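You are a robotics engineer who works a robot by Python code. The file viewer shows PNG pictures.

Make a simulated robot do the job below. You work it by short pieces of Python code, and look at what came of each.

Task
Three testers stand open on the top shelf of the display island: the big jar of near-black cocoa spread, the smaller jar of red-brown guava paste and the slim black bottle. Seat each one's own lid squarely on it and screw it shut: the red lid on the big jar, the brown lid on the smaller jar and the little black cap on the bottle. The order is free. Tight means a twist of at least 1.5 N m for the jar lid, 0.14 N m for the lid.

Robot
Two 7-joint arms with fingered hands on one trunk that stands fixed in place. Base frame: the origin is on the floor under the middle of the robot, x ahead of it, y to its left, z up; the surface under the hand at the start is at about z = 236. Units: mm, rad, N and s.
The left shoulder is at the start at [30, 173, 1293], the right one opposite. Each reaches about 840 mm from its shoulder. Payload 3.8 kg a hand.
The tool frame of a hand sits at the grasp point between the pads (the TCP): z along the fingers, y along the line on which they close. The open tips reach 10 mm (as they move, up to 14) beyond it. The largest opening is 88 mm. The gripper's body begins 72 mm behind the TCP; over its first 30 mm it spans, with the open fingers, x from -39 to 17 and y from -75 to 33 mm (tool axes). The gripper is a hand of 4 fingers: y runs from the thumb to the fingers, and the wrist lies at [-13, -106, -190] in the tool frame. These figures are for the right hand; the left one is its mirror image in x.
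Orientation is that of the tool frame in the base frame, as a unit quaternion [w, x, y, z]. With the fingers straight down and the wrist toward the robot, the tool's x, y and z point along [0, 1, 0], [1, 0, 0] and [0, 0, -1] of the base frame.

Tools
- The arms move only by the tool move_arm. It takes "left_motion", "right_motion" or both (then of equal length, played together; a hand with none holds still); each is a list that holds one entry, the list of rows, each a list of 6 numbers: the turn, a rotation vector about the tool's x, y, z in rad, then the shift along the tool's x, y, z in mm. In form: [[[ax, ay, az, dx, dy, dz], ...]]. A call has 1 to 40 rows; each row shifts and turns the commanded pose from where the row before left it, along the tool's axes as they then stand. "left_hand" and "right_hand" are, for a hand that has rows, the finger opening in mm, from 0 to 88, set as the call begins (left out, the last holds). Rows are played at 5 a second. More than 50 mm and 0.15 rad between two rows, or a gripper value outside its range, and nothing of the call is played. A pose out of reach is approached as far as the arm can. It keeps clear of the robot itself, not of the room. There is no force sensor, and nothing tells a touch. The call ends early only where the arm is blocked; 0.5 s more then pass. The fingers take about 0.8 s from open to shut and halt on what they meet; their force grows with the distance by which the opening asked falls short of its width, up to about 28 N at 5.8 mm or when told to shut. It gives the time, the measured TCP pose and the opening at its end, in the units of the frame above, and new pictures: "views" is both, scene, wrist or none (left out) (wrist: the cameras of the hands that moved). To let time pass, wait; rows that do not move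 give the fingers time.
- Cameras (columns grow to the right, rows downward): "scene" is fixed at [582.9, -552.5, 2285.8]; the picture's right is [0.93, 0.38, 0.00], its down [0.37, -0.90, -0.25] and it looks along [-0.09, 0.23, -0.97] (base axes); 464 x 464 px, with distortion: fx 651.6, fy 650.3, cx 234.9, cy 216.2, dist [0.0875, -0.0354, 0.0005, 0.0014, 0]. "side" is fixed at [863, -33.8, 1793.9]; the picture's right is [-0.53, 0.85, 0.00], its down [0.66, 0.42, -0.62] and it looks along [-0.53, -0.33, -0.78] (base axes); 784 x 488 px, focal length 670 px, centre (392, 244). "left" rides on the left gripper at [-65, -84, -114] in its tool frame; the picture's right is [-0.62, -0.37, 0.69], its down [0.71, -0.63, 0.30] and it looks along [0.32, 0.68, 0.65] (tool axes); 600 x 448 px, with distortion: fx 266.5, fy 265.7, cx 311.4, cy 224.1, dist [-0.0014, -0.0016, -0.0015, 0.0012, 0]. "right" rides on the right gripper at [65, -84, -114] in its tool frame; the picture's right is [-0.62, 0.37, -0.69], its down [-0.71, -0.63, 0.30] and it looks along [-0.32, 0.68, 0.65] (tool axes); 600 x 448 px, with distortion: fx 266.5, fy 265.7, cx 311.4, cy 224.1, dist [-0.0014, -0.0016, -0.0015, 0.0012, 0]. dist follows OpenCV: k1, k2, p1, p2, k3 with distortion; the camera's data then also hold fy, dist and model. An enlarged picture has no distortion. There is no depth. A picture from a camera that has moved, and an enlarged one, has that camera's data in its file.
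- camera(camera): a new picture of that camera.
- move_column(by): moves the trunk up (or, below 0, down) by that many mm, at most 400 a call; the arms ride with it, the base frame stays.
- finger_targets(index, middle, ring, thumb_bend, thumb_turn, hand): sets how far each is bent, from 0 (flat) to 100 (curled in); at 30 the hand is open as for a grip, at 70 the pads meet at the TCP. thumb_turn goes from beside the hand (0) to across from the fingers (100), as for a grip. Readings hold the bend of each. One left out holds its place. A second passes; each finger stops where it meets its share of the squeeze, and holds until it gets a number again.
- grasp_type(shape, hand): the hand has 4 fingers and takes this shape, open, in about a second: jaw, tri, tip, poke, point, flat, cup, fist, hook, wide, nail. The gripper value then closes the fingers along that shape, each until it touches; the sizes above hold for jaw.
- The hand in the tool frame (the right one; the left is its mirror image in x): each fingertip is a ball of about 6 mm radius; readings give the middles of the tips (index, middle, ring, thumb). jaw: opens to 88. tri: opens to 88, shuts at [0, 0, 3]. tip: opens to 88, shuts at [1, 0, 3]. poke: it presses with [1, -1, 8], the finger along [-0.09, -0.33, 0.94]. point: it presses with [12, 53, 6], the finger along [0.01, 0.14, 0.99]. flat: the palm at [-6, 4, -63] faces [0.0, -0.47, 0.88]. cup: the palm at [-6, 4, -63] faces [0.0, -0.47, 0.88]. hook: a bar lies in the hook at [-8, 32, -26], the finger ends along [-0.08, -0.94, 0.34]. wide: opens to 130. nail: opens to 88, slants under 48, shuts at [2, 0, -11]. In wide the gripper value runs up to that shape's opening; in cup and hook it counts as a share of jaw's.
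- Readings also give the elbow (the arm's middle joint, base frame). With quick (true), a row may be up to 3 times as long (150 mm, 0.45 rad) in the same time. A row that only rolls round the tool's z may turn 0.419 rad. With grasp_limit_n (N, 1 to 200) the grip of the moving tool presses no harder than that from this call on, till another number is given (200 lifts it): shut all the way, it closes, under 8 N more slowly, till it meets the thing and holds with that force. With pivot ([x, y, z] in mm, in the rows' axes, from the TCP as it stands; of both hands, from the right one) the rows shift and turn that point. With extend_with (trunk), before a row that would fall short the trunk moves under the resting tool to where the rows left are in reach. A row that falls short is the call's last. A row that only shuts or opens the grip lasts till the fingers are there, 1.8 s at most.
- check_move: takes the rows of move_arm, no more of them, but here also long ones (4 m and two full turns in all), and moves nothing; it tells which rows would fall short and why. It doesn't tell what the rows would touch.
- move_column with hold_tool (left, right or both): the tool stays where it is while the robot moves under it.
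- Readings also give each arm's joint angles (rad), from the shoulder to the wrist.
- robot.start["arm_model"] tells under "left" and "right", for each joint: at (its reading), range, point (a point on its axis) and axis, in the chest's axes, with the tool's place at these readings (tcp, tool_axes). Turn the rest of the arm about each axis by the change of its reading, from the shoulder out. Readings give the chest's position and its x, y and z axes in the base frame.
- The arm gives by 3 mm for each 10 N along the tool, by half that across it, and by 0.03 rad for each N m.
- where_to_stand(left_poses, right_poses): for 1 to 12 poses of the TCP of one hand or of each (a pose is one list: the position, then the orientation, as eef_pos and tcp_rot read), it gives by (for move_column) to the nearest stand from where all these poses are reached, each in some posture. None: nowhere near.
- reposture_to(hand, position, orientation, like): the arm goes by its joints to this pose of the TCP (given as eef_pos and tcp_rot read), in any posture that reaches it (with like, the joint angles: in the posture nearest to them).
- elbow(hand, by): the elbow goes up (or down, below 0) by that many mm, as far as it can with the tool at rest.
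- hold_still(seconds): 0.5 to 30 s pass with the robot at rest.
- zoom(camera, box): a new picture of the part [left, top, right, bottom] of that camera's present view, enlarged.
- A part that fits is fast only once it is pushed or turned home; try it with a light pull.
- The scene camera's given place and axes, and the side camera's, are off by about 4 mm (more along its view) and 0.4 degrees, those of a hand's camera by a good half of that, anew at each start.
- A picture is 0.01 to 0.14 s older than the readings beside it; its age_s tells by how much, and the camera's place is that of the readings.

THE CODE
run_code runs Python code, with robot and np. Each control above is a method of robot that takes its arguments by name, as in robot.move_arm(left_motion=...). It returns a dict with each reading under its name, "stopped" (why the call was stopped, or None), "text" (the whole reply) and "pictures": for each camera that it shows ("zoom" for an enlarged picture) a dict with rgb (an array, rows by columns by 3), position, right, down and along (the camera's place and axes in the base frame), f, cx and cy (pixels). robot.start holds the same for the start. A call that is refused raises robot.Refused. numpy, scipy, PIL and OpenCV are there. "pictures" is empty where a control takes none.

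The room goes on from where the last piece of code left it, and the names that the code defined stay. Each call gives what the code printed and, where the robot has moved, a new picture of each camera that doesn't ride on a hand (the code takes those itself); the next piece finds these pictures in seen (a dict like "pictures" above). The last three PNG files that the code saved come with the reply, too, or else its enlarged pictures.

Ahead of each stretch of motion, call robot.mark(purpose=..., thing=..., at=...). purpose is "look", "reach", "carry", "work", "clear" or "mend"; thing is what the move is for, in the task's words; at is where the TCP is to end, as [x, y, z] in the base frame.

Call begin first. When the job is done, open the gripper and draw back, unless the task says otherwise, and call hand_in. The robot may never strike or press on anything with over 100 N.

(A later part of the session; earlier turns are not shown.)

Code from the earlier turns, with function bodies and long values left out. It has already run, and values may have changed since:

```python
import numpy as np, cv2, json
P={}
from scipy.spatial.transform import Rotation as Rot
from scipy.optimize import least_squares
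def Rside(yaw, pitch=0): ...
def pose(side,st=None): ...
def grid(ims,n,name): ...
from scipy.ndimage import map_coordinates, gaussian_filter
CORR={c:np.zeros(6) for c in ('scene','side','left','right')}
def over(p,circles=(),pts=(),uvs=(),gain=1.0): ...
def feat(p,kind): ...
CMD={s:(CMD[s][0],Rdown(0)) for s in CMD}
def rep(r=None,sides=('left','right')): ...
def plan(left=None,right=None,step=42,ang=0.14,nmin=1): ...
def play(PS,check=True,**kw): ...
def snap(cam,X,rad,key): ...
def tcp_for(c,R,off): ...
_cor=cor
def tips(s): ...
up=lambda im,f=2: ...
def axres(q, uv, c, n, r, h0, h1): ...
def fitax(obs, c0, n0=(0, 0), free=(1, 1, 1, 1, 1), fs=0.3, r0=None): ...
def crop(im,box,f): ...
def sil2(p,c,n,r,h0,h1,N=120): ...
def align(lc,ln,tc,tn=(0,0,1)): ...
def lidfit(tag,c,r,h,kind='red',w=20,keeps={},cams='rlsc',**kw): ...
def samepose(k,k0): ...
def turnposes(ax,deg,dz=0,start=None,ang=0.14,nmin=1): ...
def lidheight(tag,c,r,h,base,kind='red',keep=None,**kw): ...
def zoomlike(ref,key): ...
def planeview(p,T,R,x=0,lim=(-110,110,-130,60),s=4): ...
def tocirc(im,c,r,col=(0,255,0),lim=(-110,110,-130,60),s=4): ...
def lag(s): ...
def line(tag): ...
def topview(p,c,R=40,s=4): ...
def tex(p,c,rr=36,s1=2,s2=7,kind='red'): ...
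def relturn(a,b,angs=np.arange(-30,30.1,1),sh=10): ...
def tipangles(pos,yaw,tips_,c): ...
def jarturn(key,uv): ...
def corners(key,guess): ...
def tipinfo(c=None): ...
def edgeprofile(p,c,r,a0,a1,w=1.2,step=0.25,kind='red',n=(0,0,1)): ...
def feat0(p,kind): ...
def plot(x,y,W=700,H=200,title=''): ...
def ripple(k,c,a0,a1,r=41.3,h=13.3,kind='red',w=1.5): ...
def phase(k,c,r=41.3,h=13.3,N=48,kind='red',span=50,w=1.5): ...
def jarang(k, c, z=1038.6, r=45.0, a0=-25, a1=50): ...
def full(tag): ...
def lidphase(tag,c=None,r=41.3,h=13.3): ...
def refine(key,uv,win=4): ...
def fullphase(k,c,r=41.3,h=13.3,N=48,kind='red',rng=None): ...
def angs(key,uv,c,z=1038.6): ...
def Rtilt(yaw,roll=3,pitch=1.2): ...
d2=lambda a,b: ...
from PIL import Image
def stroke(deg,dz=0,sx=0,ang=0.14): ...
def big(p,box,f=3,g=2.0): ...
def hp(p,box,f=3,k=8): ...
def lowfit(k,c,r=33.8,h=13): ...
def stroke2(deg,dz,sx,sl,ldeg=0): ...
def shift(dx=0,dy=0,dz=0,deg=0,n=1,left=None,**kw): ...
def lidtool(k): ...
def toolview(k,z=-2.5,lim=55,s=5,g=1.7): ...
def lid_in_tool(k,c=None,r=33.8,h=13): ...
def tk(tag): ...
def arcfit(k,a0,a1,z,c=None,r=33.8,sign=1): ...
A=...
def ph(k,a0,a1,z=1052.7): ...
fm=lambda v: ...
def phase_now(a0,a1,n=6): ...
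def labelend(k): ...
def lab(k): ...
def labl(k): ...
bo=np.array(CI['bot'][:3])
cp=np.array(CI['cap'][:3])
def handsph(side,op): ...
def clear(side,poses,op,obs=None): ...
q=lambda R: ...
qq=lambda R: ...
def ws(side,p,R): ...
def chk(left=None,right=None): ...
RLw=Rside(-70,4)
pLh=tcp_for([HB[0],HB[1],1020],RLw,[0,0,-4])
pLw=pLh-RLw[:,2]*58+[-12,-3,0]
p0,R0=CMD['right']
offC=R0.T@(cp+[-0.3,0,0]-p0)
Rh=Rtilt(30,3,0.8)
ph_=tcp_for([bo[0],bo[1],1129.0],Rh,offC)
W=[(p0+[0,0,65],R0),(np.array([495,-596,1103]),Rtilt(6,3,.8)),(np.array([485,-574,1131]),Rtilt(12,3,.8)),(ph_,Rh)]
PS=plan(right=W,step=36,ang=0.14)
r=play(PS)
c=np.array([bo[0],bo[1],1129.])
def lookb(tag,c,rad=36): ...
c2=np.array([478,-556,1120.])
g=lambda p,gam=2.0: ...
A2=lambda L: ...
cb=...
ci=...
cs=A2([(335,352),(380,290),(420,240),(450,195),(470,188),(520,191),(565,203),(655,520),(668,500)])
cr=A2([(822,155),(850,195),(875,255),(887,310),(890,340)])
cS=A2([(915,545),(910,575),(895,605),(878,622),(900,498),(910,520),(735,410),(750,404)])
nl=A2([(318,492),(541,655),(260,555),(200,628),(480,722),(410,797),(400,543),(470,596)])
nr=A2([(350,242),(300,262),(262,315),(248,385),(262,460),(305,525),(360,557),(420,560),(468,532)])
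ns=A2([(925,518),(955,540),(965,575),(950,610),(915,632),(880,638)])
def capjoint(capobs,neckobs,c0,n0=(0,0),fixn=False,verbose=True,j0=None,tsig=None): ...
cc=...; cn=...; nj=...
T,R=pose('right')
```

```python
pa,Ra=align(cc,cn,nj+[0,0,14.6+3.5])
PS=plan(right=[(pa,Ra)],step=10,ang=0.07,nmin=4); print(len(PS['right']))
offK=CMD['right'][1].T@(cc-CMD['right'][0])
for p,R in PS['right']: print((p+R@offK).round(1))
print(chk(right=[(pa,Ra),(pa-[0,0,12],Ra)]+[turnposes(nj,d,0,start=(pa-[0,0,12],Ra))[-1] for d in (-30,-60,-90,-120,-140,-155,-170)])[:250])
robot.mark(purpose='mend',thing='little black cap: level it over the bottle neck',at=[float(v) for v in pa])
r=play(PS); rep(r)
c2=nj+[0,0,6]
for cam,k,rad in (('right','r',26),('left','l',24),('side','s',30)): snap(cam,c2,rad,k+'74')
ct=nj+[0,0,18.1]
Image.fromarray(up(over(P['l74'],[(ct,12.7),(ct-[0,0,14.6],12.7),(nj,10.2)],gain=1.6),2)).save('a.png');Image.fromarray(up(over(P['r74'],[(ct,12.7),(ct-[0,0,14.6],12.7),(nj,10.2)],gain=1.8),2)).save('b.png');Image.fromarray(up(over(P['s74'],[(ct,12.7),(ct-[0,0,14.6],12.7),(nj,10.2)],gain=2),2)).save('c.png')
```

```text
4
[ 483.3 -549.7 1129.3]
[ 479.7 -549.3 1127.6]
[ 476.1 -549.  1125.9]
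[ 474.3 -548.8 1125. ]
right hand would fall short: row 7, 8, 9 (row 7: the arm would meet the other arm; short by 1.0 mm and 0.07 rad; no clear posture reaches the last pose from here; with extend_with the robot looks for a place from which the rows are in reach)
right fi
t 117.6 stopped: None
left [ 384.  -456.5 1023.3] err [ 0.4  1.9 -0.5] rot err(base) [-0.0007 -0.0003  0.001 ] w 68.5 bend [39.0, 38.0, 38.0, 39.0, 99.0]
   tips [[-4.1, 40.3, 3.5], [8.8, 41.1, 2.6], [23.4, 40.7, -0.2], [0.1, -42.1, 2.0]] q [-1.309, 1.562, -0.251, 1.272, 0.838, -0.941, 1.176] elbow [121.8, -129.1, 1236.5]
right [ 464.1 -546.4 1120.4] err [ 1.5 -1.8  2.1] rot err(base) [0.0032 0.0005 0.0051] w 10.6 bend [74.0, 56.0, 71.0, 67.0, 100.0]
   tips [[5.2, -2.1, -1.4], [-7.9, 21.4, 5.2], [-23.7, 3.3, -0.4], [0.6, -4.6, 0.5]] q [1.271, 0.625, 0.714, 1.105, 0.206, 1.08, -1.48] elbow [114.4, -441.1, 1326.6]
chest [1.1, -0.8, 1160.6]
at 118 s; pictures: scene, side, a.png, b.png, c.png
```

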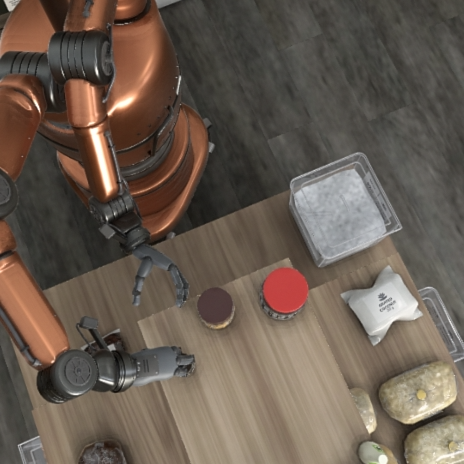

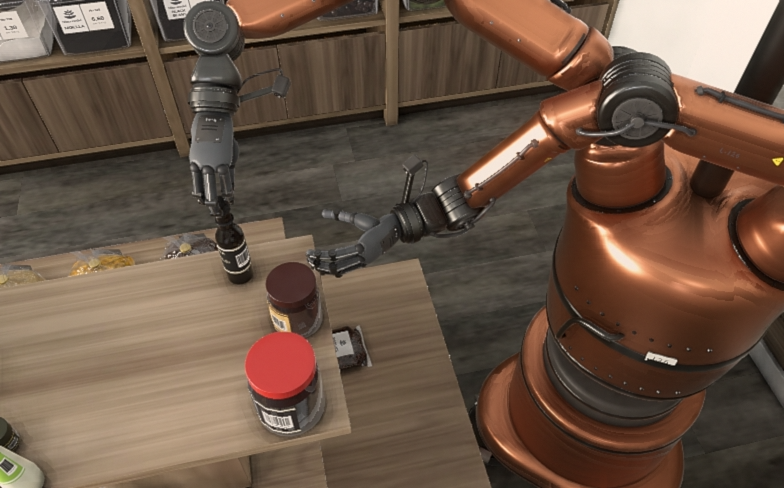

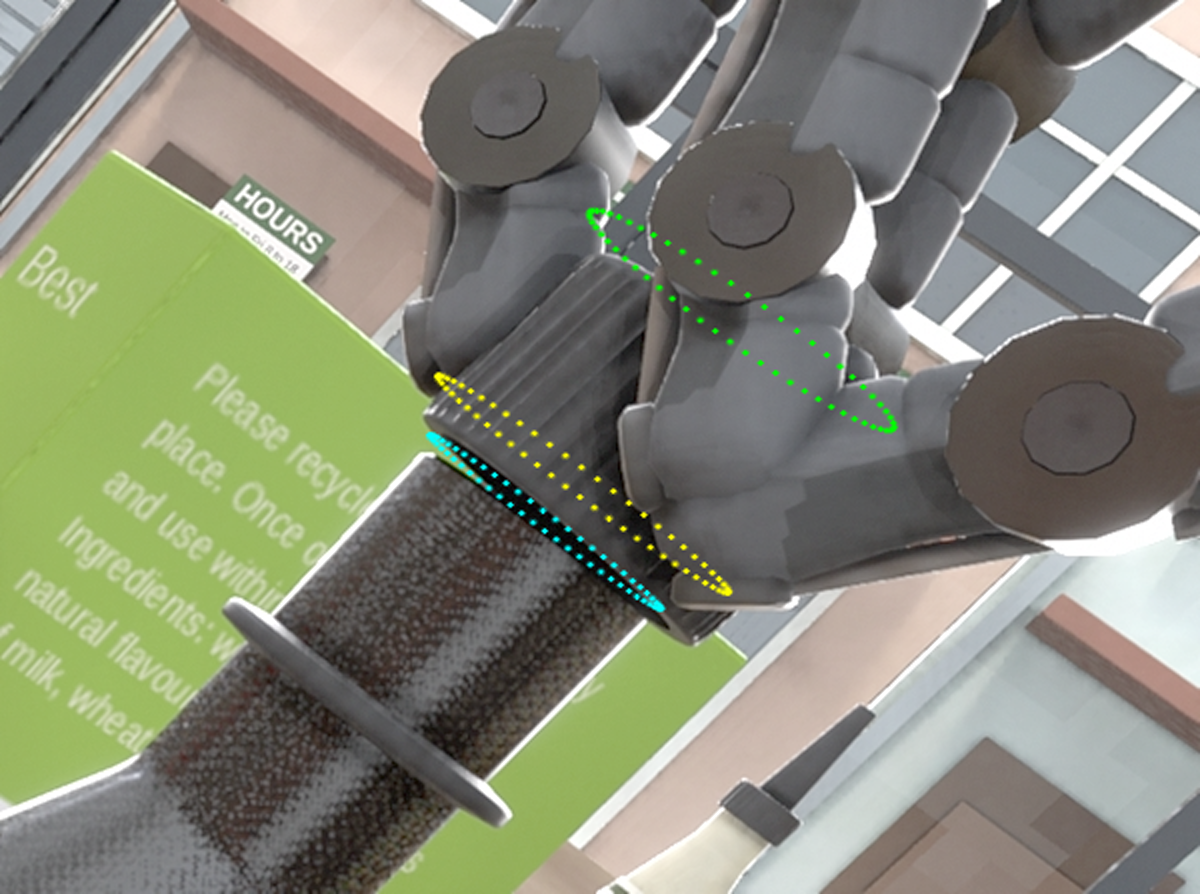

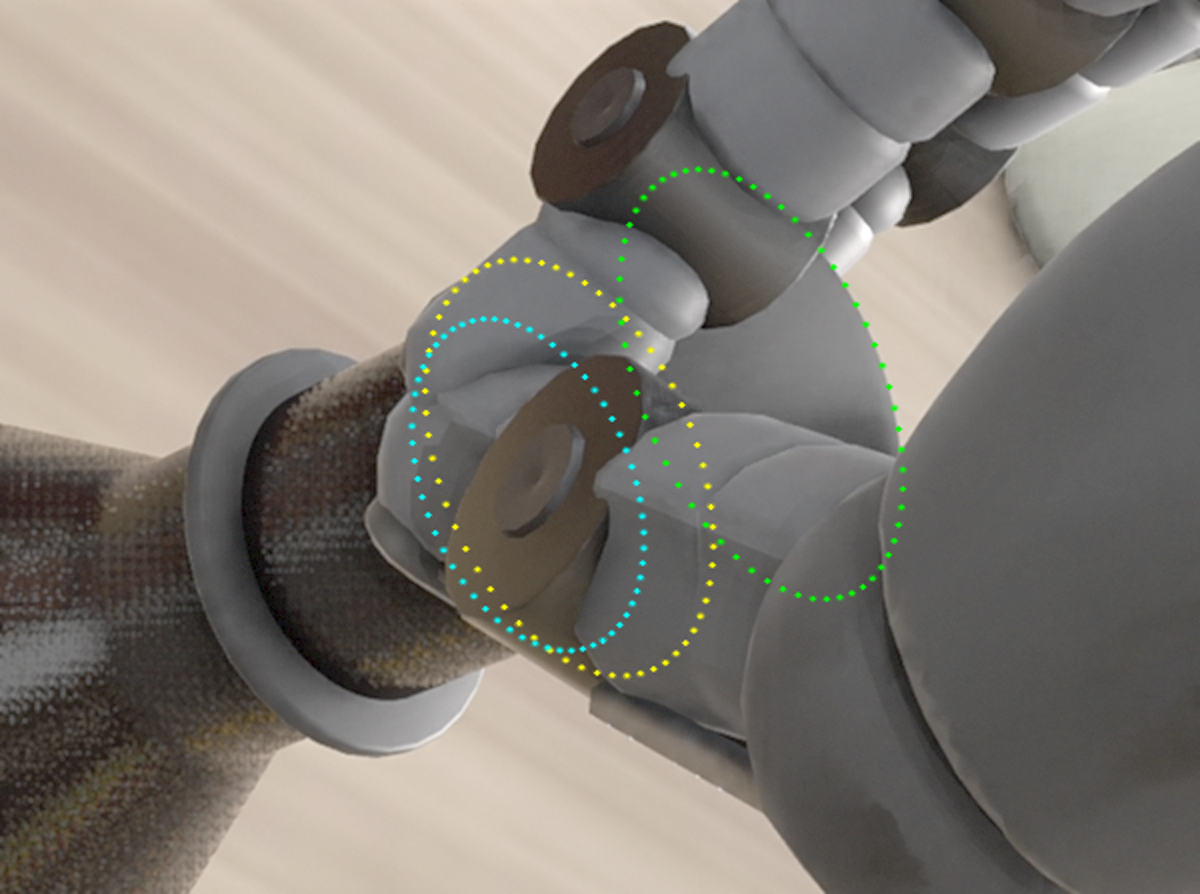

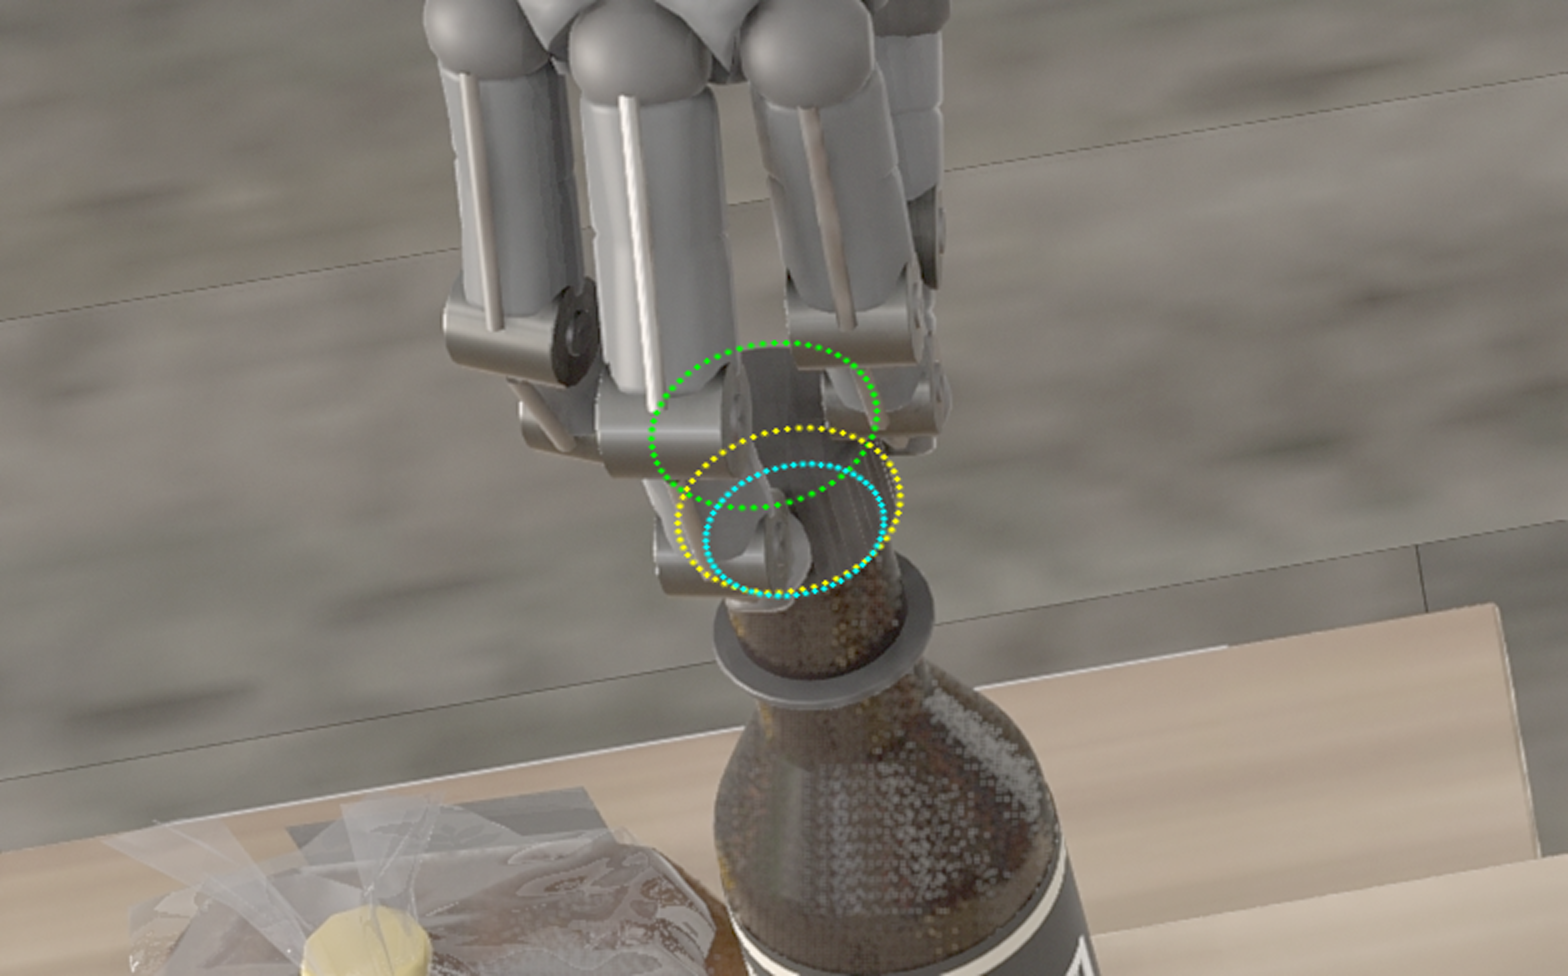

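```python
kr=A2([(220,260),(150,275),(90,330),(60,420),(70,520),(120,605),(180,648),(240,658),(310,638),(360,595)])
ks=A2([(797,690),(820,730),(880,755),(950,740),(1000,700),(1015,650),(1000,615)]); kl=A2([(118,645),(130,634),(405,852),(395,864)])
for k,U in (('r73',kr),('s73',ks),('l73',kl)):
    x,d=fitax([(k,U,13,-0.6,0.6)],nj-[0,0,14],free=(0,0,1,0,0),r0=13); print(k,x,d)
x,d=fitax([('r73',kr,13,-0.6,0.6),('s73',ks,13,-0.6,0.6),('l73',kl,13,-0.6,0.6)],nj-[0,0,14],free=(1,1,1,0,0),r0=13); print(x,d)
KR=13+x[5];KZ=x[2]-nj[2]
Image.fromarray(crop(g(P['l74'],2.0),(170,100,420,350),4)).save('a.png')
```

```text
r73 [ 4.74310e+02 -5.48810e+02  1.09107e+03  0.00000e+00  0.00000e+00
 -3.30000e-01] [('r73', 0.15, -0.03)]
s73 [ 4.74310e+02 -5.48810e+02  1.09069e+03  0.00000e+00  0.00000e+00
 -2.80000e-01] [('s73', 0.19, -0.01)]
l73 [ 4.74310e+02 -5.48810e+02  1.08927e+03  0.00000e+00  0.00000e+00
 -4.00000e-02] [('l73', 0.07, -0.06)]
[ 4.74340e+02 -5.48630e+02  1.09055e+03  0.00000e+00  0.00000e+00
 -3.50000e-01] [('r73', 0.22, -0.04), ('s73', 0.18, -0.15), ('l73', 0.86, 0.86)]
at 118 s; pictures: a.png
```

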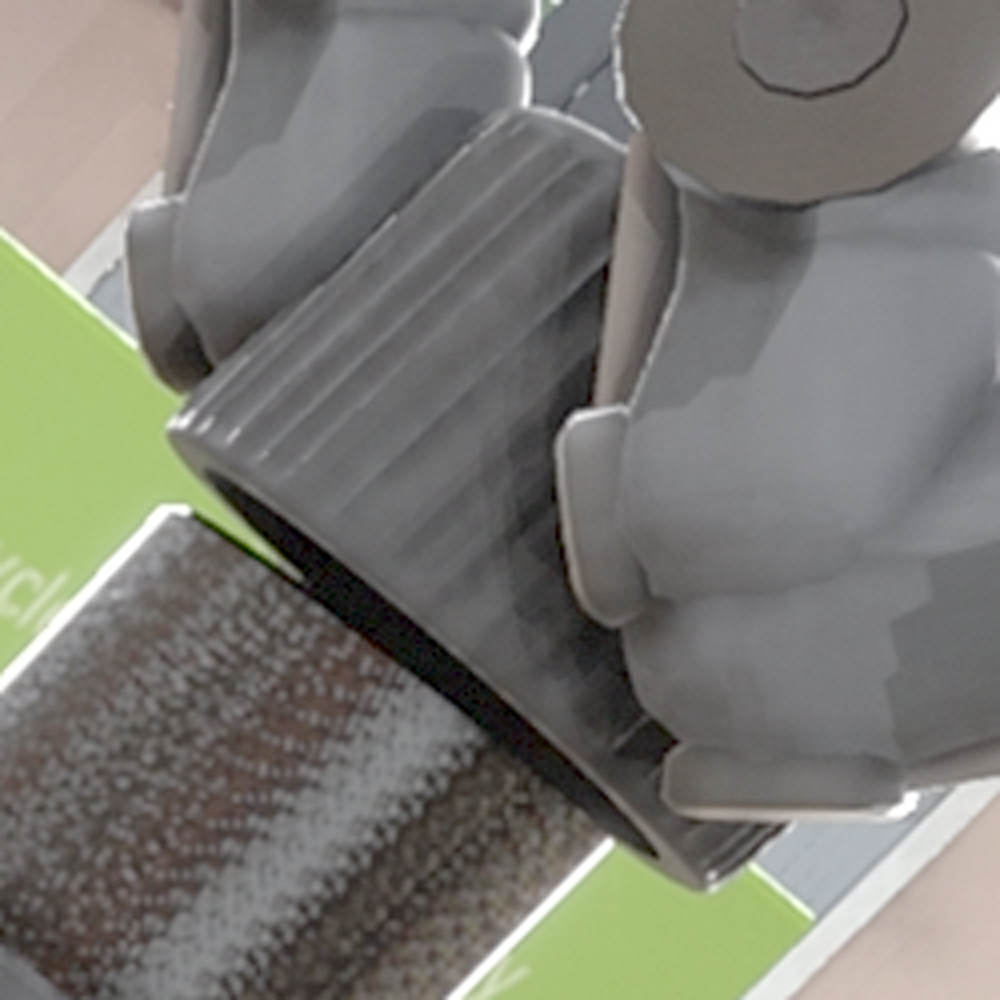

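```python
C4=lambda L:np.array(L,float)/4+[170,100]
ci=C4([(207,473),(260,500),(330,552),(420,620),(520,706),(600,787),(657,852),(235,515),(290,568),(630,845)])
cb=C4([(168,432),(200,478),(700,890),(640,858)])
cs=C4([(180,412),(240,352),(330,278),(420,195),(490,127),(530,108),(570,118),(622,150),(720,880),(785,827)])
nl=np.vstack([C4([(165,507),(100,578),(10,682),(612,843),(540,915),(455,995),(190,512),(250,550),(305,585),(400,655),(500,742),(590,820)]),A2([(300,592),(490,770)])])
cr=A2([(825,262),(860,310),(885,375),(897,440)]); cS=A2([(890,465),(897,500),(890,535),(860,570),(820,588),(745,352),(780,348)])
kr=A2([(300,349),(240,365),(200,420),(185,500),(195,600),(240,690),(310,742),(380,757),(440,735),(478,690)])
ks=A2([(715,630),(725,665),(760,697),(810,710),(870,697),(915,660),(934,615),(925,575),(905,555)]); kl=A2([(222,607),(235,597),(511,816),(500,826)])
KH=(-16.6,-15.5)
cc,cn,nj2=capjoint([('l74',cb,12.6,-14.6,-14.6),('l74',ci,None,-14.6,-14.6),('l74',cs,12.6,-14.6,0),('r74',cr,12.6,0,0),('s74',cS,12.6,-14.6,0)],[('l74',nl,10.0,-14,0),('l74',kl,12.75,*KH),('r74',kr,12.75,*KH),('s74',ks,12.75,*KH)],nj+[0,0,16.5],(0,0),j0=nj)
print('cap bottom - neck top',(cc-14.6*cn-nj2).round(2))
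T,R=pose('right');print(R.T@(cc-T),R.T@cn)
```

```text
cap top [ 474.  -550.1 1123.3] axis [-0.034 -0.065  0.997] tilt 4.2 neck [ 474.4 -548.1 1107.2] neck tilt% [ 0.  -0.2] ri 10.6 sd [0.4 0.5 0.6 1.  0.9 0.3 0.5 0.6]
[('l74', 0.09), ('l74', 0.11), ('l74', 0.13), ('r74', 0.14), ('s74', 0.14), ('l74', 0.27), ('l74', 0.16), ('r74', 0.13), ('s74', 0.14)] [ 0.5 -1.   0.9  1.3  0.7 -0.7 -0.7  1.   4.4 -0.4 -0.2 -0.1]
cap bottom - neck top [ 0.15 -1.03  1.46]
[-8.23059652  7.13105635 -1.2790914 ] [-0.05077659  0.15099843 -0.98722906]
at 118 s; pictures: none, as the robot has not moved
```

```python
pa,Ra=align(cc,cn,nj2+[0,0,14.6+1.8])
robot.mark(purpose='carry',thing='little black cap: set it level on the bottle',at=[float(v) for v in pa-[0,0,11]])
p0,R0=CMD['right']; Rm=Rot.from_rotvec(Rot.from_matrix(Ra@R0.T).as_rotvec()*0.6).as_matrix()@R0
r=play({'right':[(p0+(pa-p0)*0.6,Rm),(pa,Ra),(pa+[0,0,-1.5],Ra),(pa+[0,0,-4.8],Ra)]}); rep(r)
c2=nj+[0,0,2]
for cam,k,rad in (('right','r',26),('left','l',24),('side','s',30)): snap(cam,c2,rad,k+'75')
Image.fromarray(up(g(P['l75'],1.8),2)).save('a.png');grid([g(P['r75']),g(P['s75'])],2,'b.png')
```

```text
t 119.5 stopped: None
left [ 383.9 -456.4 1023.4] err [ 0.3  2.  -0.4] rot err(base) [-0.0007 -0.0003  0.001 ] w 68.5 bend [39.0, 38.0, 38.0, 39.0, 99.0]
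   tips [[-4.1, 40.3, 3.5], [8.8, 41.1, 2.6], [23.4, 40.7, -0.2], [0.1, -42.1, 2.0]] q [-1.309, 1.562, -0.251, 1.272, 0.838, -0.941, 1.176] elbow [121.8, -129.1, 1236.5]
right [ 463.5 -543.3 1115.2] err [ 0.8 -0.4  1.3] rot err(base) [0.007  0.0001 0.0027] w 10.5 bend [74.0, 55.0, 71.0, 67.0, 100.0]
   tips [[3.4, -1.6, -1.2], [-9.7, 21.5, 5.0], [-24.9, 2.9, -0.3], [1.2, -3.6, 0.2]] q [1.25, 0.593, 0.689, 1.147, 0.164, 1.038, -1.471] elbow [117.6, -430.2, 1336.3]
chest [1.0, -0.8, 1160.6]
at 119 s; pictures: scene, side, a.png, b.png
```

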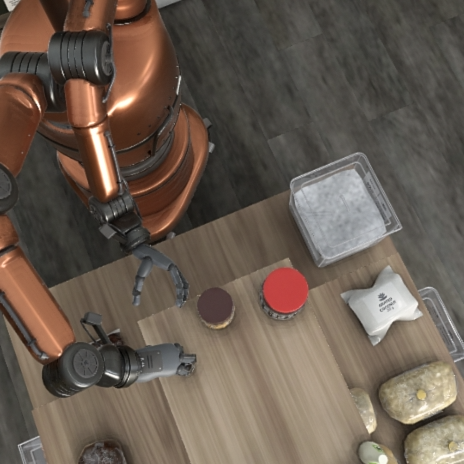

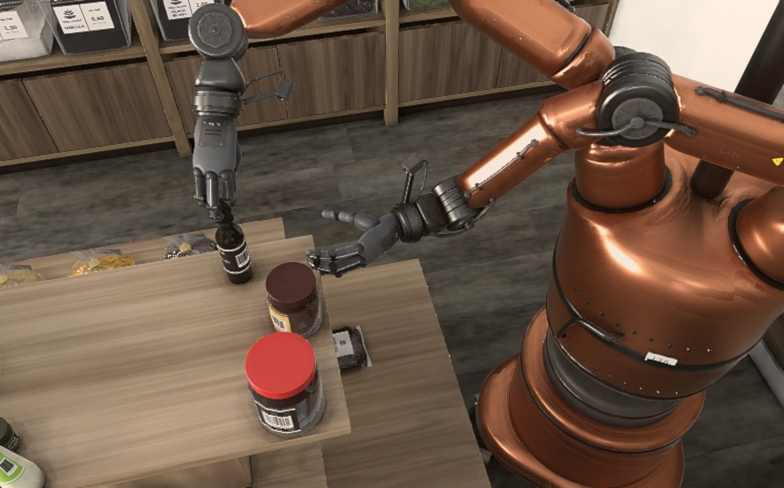

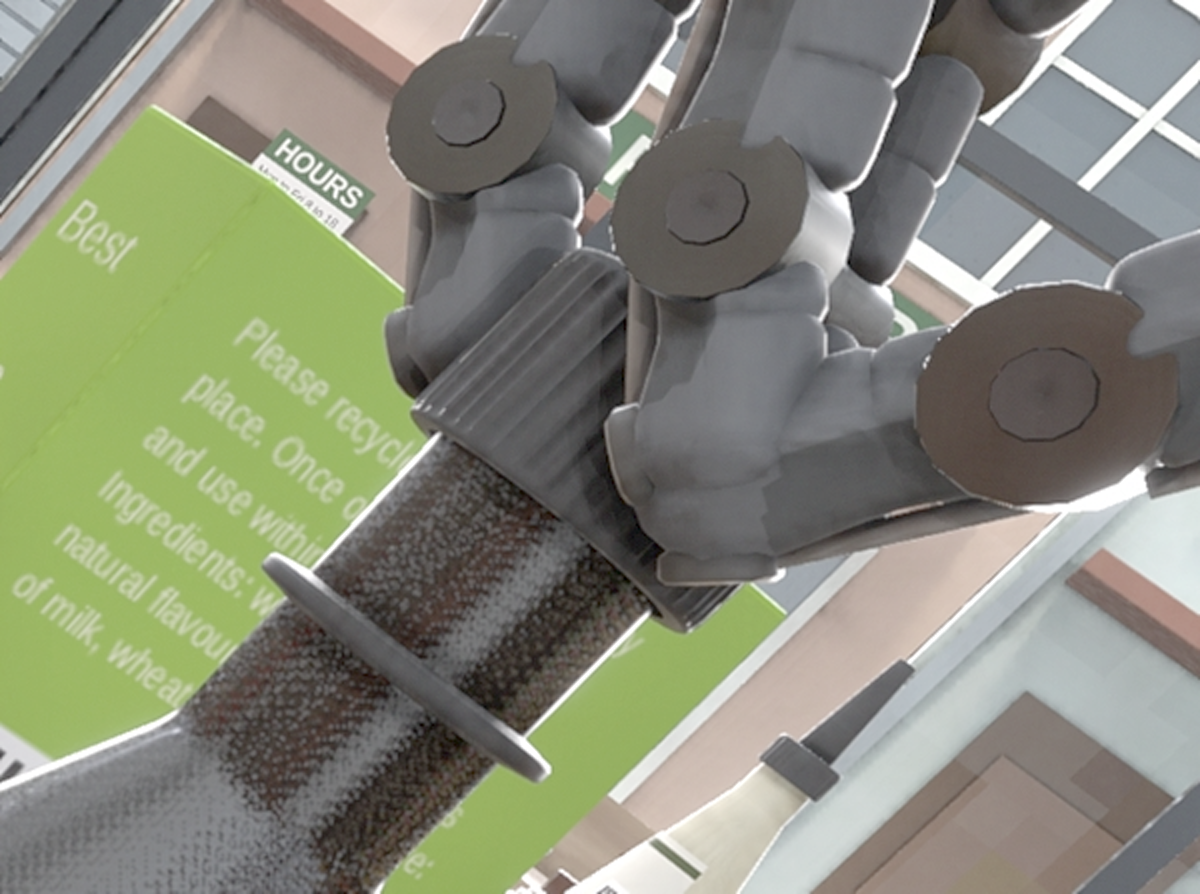

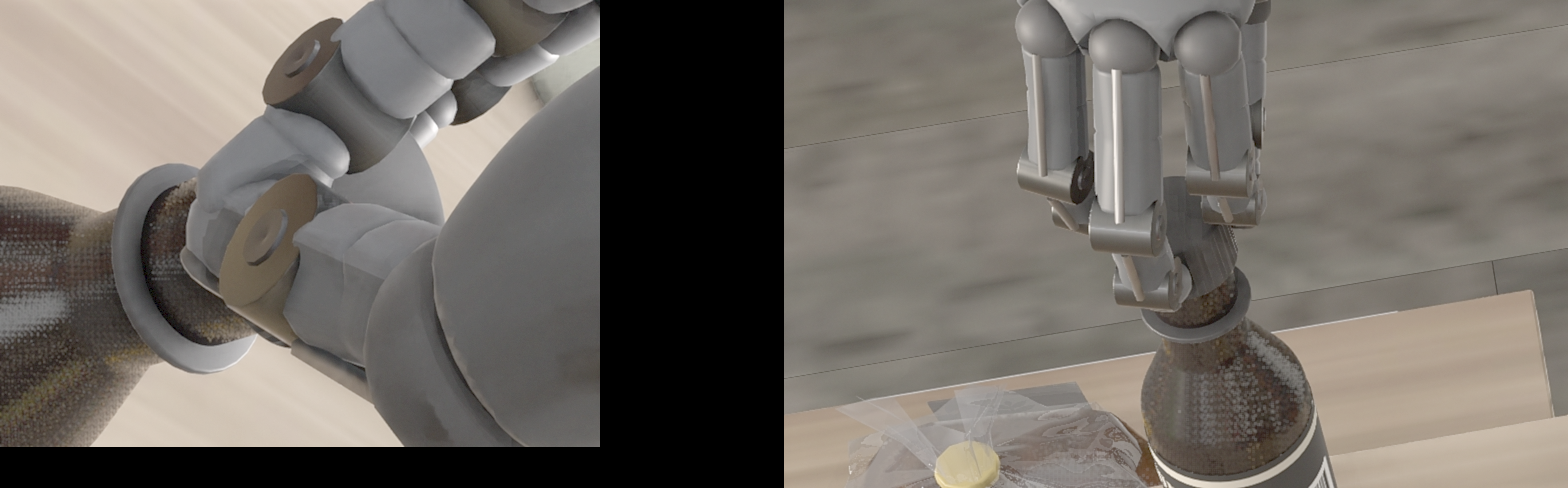

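```python
ct=nj2+[0,0,14.6-2.3]
pa,Ra=align(ct,np.array([-0.015,-0.018,1.0]),ct)
r=play({'right':[(pa+[0,0,-2.5],Ra),(pa+[0,0,-5.5],Ra),(pa+[0,0,-7.3],Ra)]}); rep(r)
c2=nj+[0,0,-3]
for cam,k,rad in (('right','r',26),('left','l',24),('side','s',30)): snap(cam,c2,rad,k+'76')
snap('left',bo-[0,0,70],95,'l76w');snap('side',bo-[0,0,70],60,'s76w')
Image.fromarray(up(g(P['l76'],1.8),2)).save('a.png');grid([g(P['r76']),g(P['s76']),g(P['l76w'],1.4),g(P['s76w'],1.6)],2,'b.png')
```

```text
t 120.5 stopped: None
left [ 383.8 -456.4 1023.5] err [ 0.2  2.  -0.3] rot err(base) [-0.0007 -0.0003  0.001 ] w 68.5 bend [39.0, 38.0, 38.0, 39.0, 99.0]
   tips [[-4.1, 40.3, 3.5], [8.8, 41.1, 2.6], [23.4, 40.7, -0.2], [0.1, -42.1, 2.0]] q [-1.309, 1.562, -0.251, 1.272, 0.838, -0.941, 1.176] elbow [121.8, -129.1, 1236.5]
right [ 462.5 -543.  1108.3] err [-0.1 -0.   1.6] rot err(base) [ 0.0034 -0.0001  0.0022] w 10.5 bend [74.0, 55.0, 71.0, 67.0, 100.0]
   tips [[4.2, -2.0, -2.7], [-9.7, 21.5, 5.0], [-24.9, 2.9, -0.3], [1.2, -3.6, 0.2]] q [1.237, 0.59, 0.677, 1.162, 0.145, 1.016, -1.468] elbow [114.1, -430.6, 1337.0]
chest [0.9, -0.6, 1160.7]
at 120 s; pictures: scene, side, a.png, b.png
```

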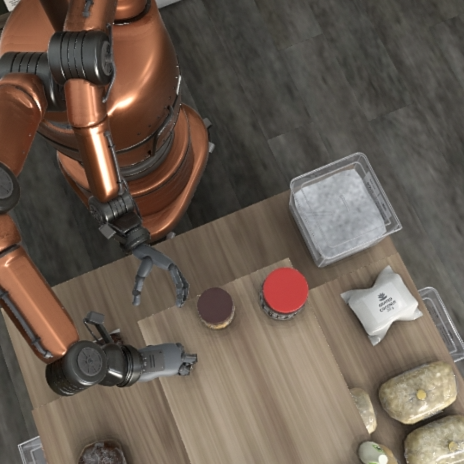

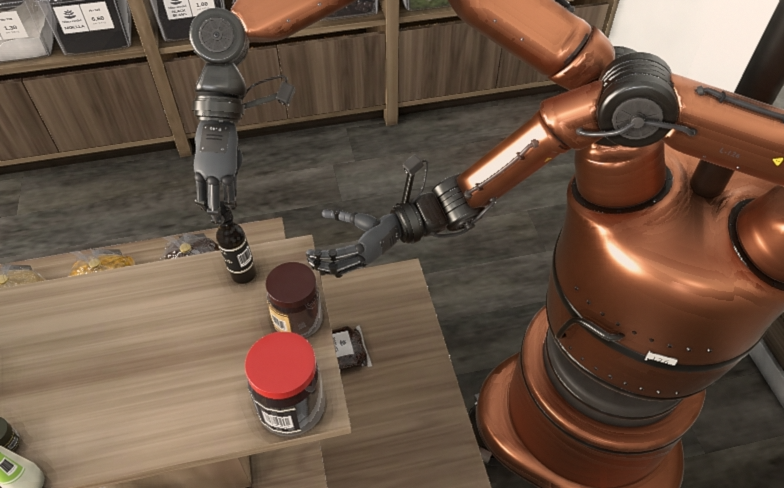

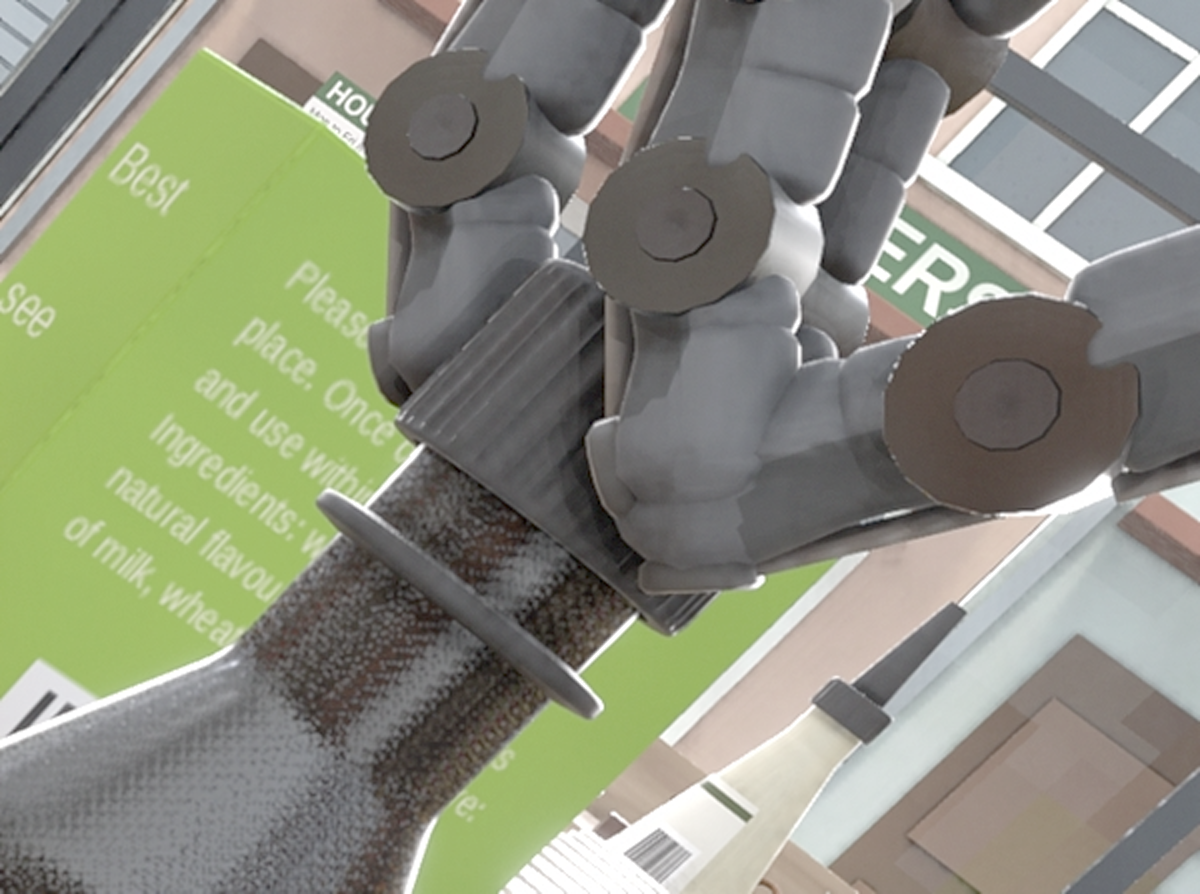

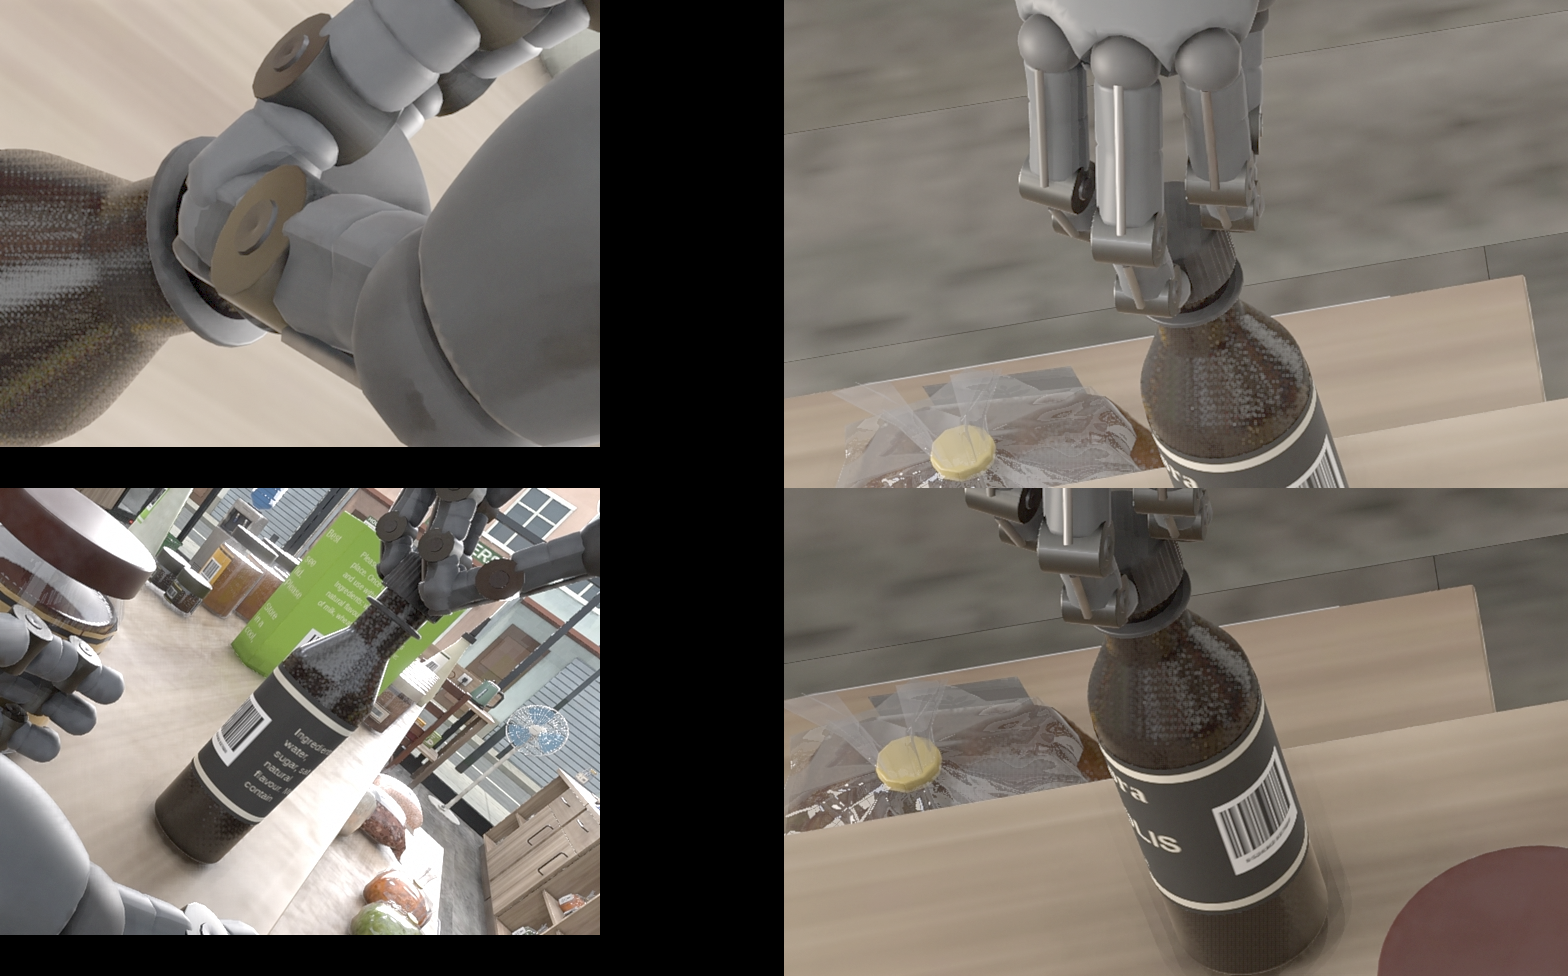

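```python
def botfit(tag,b0,n0=(0,0),verbose=True):
    # axis of the body from its outline; b0: foot centre
    snap('side',np.array(b0)+[0,0,50],60,'sb'+tag);snap('left',np.array(b0)+[0,0,50],62,'lb'+tag)
    x=np.r_[b0,n0,0.]
    for w in (30,10,5):
        n=np.array([x[3]/100,x[4]/100,1]);n/=np.linalg.norm(n);obs=[]
        for k in ('sb'+tag,'lb'+tag):
            p=P[k];u,nr=sil2(p,x[:3],n,BR,2,30);F=feat(p,'dark');ds=np.linspace(-w,w,4*w+1);out=[];H,W=F.shape
            for a,b in zip(u,nr):
                L=a+ds[:,None]*b-0.5
                if L.min()<2 or L[:,0].max()>W-3 or L[:,1].max()>H-3: continue
                v=map_coordinates(F,[L[:,1],L[:,0]],order=1);gr=-np.gradient(v)*2;j=int(np.argmax(gr))
                if 1<j<len(ds)-2 and gr[j]>5: out.append(L[j]+0.5)
            obs.append((k,np.array(out),BR,2,30))
        x,d=fitax(obs,x[:3],n0=x[3:5],free=(1,1,0,0,0),fs=0.15)
    if verbose: print('foot',x[:3],d)
    return x,obs
BR=20.0
snap('side',cp+[0,20,20],70,'s77');snap('left',cp+[0,0,30],90,'l77')
grid([g(P['s70'],1.5),g(P['s77'],1.5),g(P['l70'],1.4),g(P['l77'],1.4)],2,'g1.png')
x,obs=botfit('77',[bo[0],bo[1],959.])
grid([over(P[o[0]],[([bo[0],bo[1],959],20),([bo[0],bo[1],1055],20),(x[:3],20)],uvs=o[1],gain=1.5) for o in obs],2,'g2.png')
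```

```text
foot [ 471.37 -546.15  959.  ] [('sb77', 0.57, -0.43), ('lb77', 0.44, -0.3)]
at 120 s; pictures: g1.png, g2.png
```

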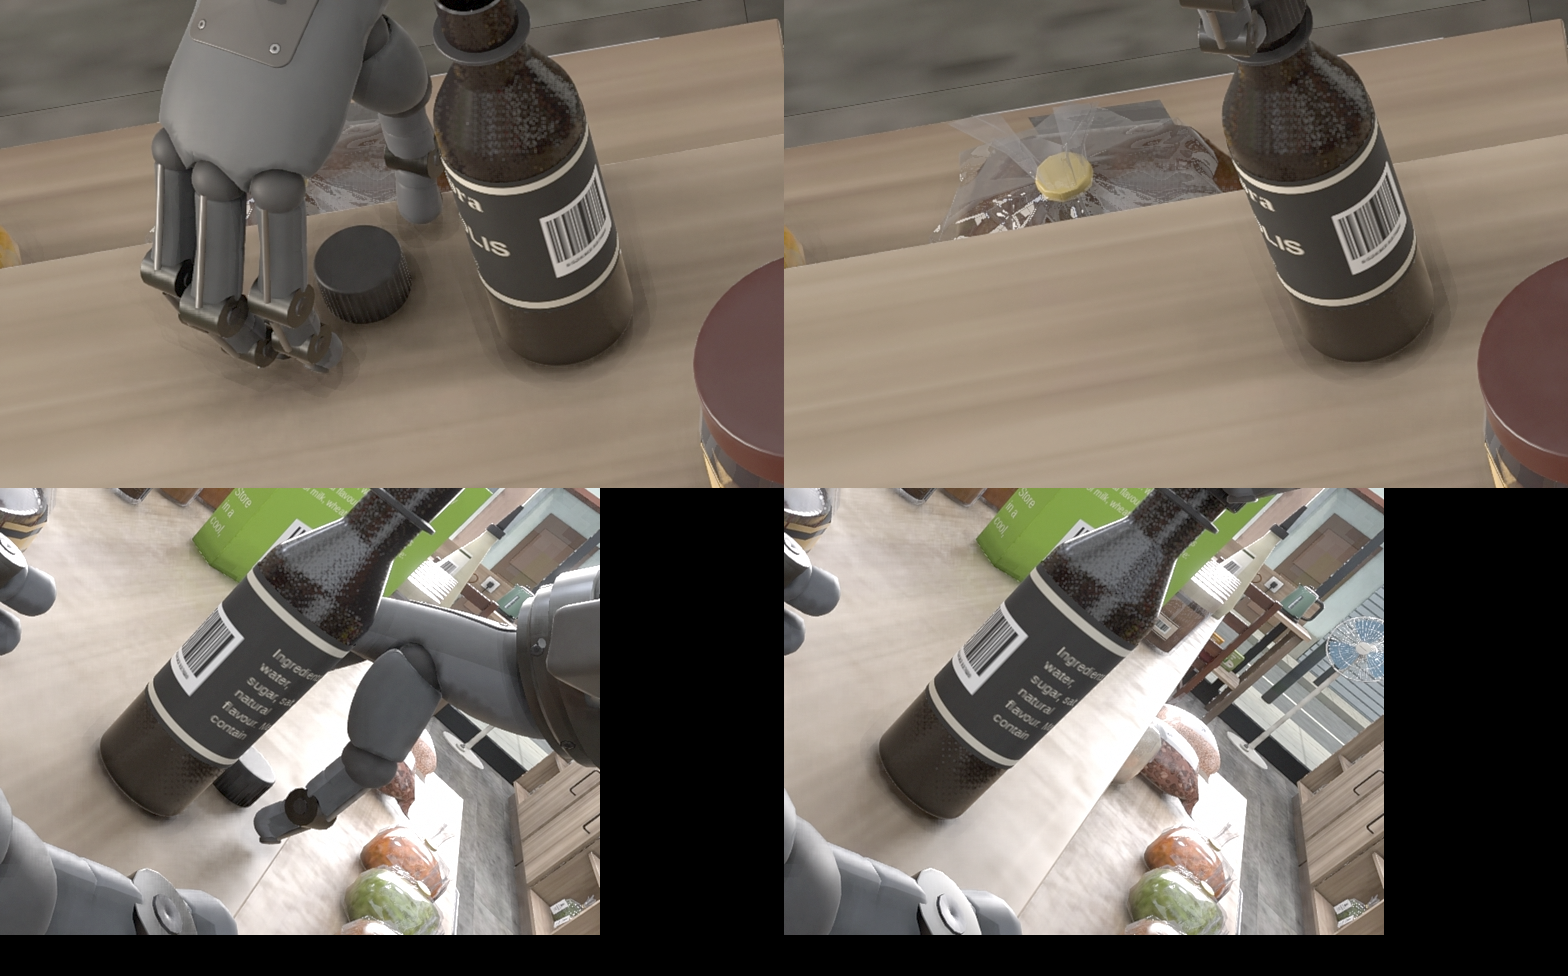

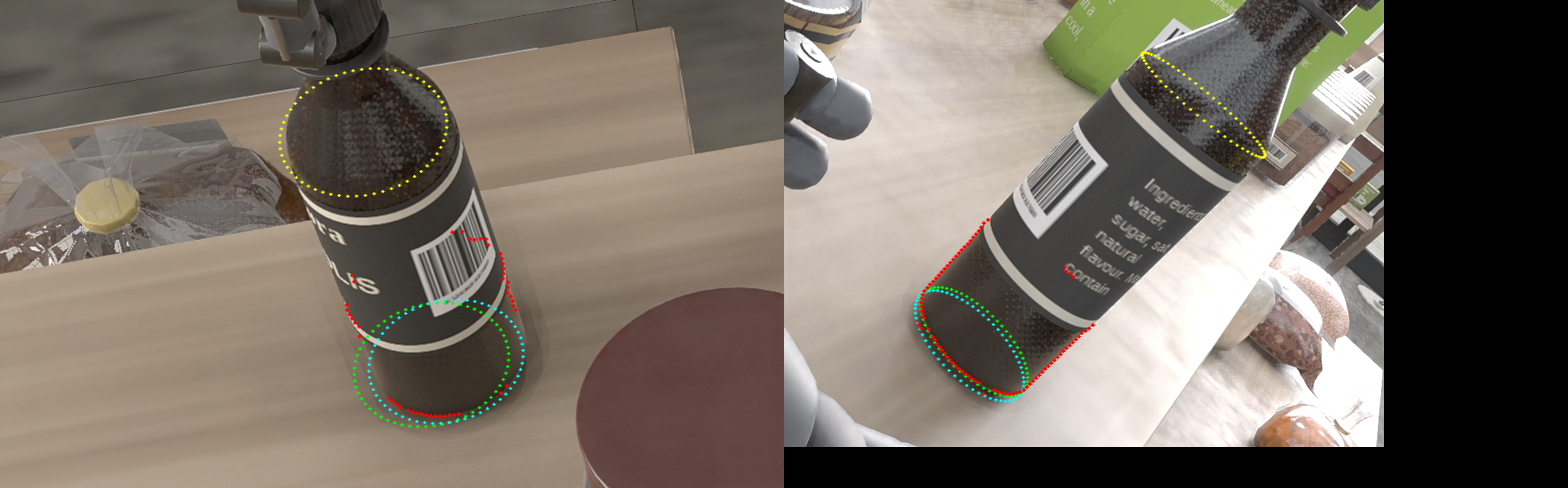

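```python
F=np.array([471.1,-545.5,959.]); top=np.array([474.4,-548.8,1111.8]); n_=(top-F)/np.linalg.norm(top-F)
AXB=np.r_[F[:2],1111.3]
pa,Ra=align(top,n_,AXB)
p0,R0=CMD['right']
tp=turnposes(AXB,-60,-2.2,start=(pa,Ra)); N=len(tp)
Dv=Rot.from_matrix(R0@Ra.T).as_rotvec(); rows=[]
for i,(p,R) in enumerate(tp):
    w=max(0,1-(i+1)/3); rows.append((p+w*(p0-pa),Rot.from_rotvec(w*Dv).as_matrix()@R))
robot.mark(purpose='work',thing='little black cap: screw it shut',at=[float(v) for v in rows[-1][0]])
r=play({'right':rows}); rep(r,sides=('right',))
def lookbot(tag,c=None):
    c=AXB if c is None else c
    snap('left',np.r_[c[:2],c[2]-8],24,'l'+tag);snap('right',np.r_[c[:2],c[2]-8],30,'r'+tag);snap('side',np.r_[c[:2],c[2]-60],75,'s'+tag);snap('left',np.r_[c[:2],c[2]-72],95,'l'+tag+'w')
    cs=[(np.r_[c[:2],959],20),(np.r_[c[:2],1090.8],12.75)]
    grid([g(P['l'+tag],1.8),g(P['r'+tag],1.8),over(P['s'+tag],cs,gain=1.6),over(P['l'+tag+'w'],cs,gain=1.4)],2,'g1.png')
lookbot('78')
```

```text
right hand would fall short: row 8 (row 8: the arm would meet the other arm; short by 2.0 mm and 0.14 rad; the last pose is in reach with the trunk moved by 350.0 mm; with extend_with the robot looks for a place from which the rows are in reach)
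right fingertips at the last pose, as now bent (base frame): [[471.0, -528.0, 1106.0], [485.0, -552.0, 1104.0], [461.0, -556.0, 1108.0], [468.0, -530.0, 1104.0]]
Traceback (most recent call last):
  File "code128", line 10, in <module>
    r=play({'right':rows}); rep(r,sides=('right',))
  File "code19", line 39, in play
    if 'every row is in reach' not in t: print(t); raise ValueError('not in reach')
                                                   ^^^^^^^^^^^^^^^^^^^^^^^^^^^^^^^^
ValueError: not in reach
at 120 s; pictures: scene, side
```

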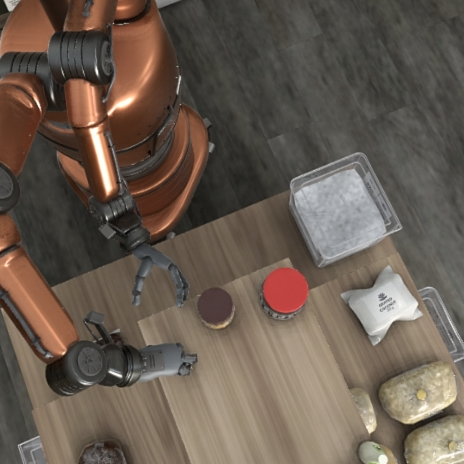

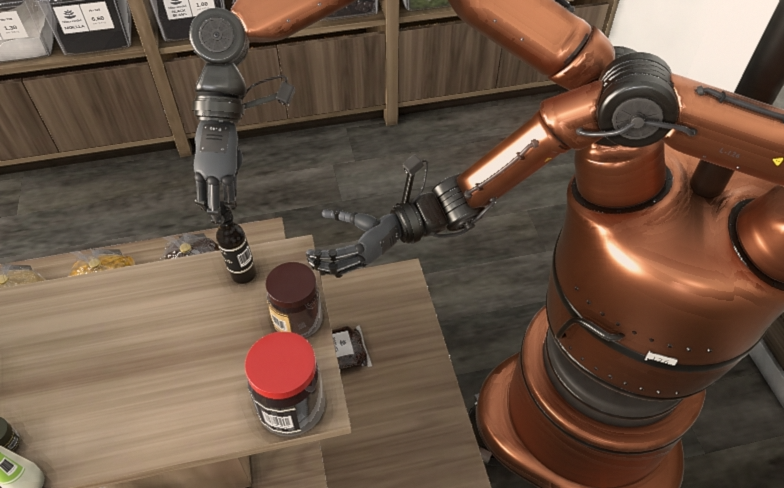

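```python
def seq(degs): return [(pa,Ra)]+[turnposes(AXB,d,-2,start=(pa,Ra))[-1] for d in degs]
degs=list(range(-20,-161,-20))
for nm,L in (('stay',None),('hand-over',[(pLh,RLw)]),('half',[(pLh-RLw[:,2]*25,RLw)]),('lower',[(pLw-[0,0,15],RLw)]),('yaw-60',[(pLw+[5,0,0],Rside(-58,4))])):
    print(nm,chk(left=L,right=seq(degs)).split('\n')[0][:150])
```

```text
stay right hand would fall short: row 4, 7, 8, 9 (row 4: the arm would meet the other arm; short by 1.0 mm and 0.052 rad; no clear posture reaches the last
hand-over right hand would fall short: row 4, 9 (row 4: the arm would meet the other arm; short by 2.0 mm and 0.192 rad; no clear posture reaches the last pose 
half right hand would fall short: row 4, 8, 9 (row 4: the arm would meet the other arm; short by 3.0 mm and 0.227 rad; no clear posture reaches the last po
lower right hand would fall short: row 4, 6, 8, 9 (row 4: the arm would meet the other arm; short by 4.0 mm and 0.314 rad; no clear posture reaches the last
yaw-60 right hand would fall short: row 4, 6, 8, 9 (row 4: the arm would meet the other arm; short by 5.0 mm and 0.349 rad; no clear posture reaches the last
at 120 s; pictures: scene, side
```

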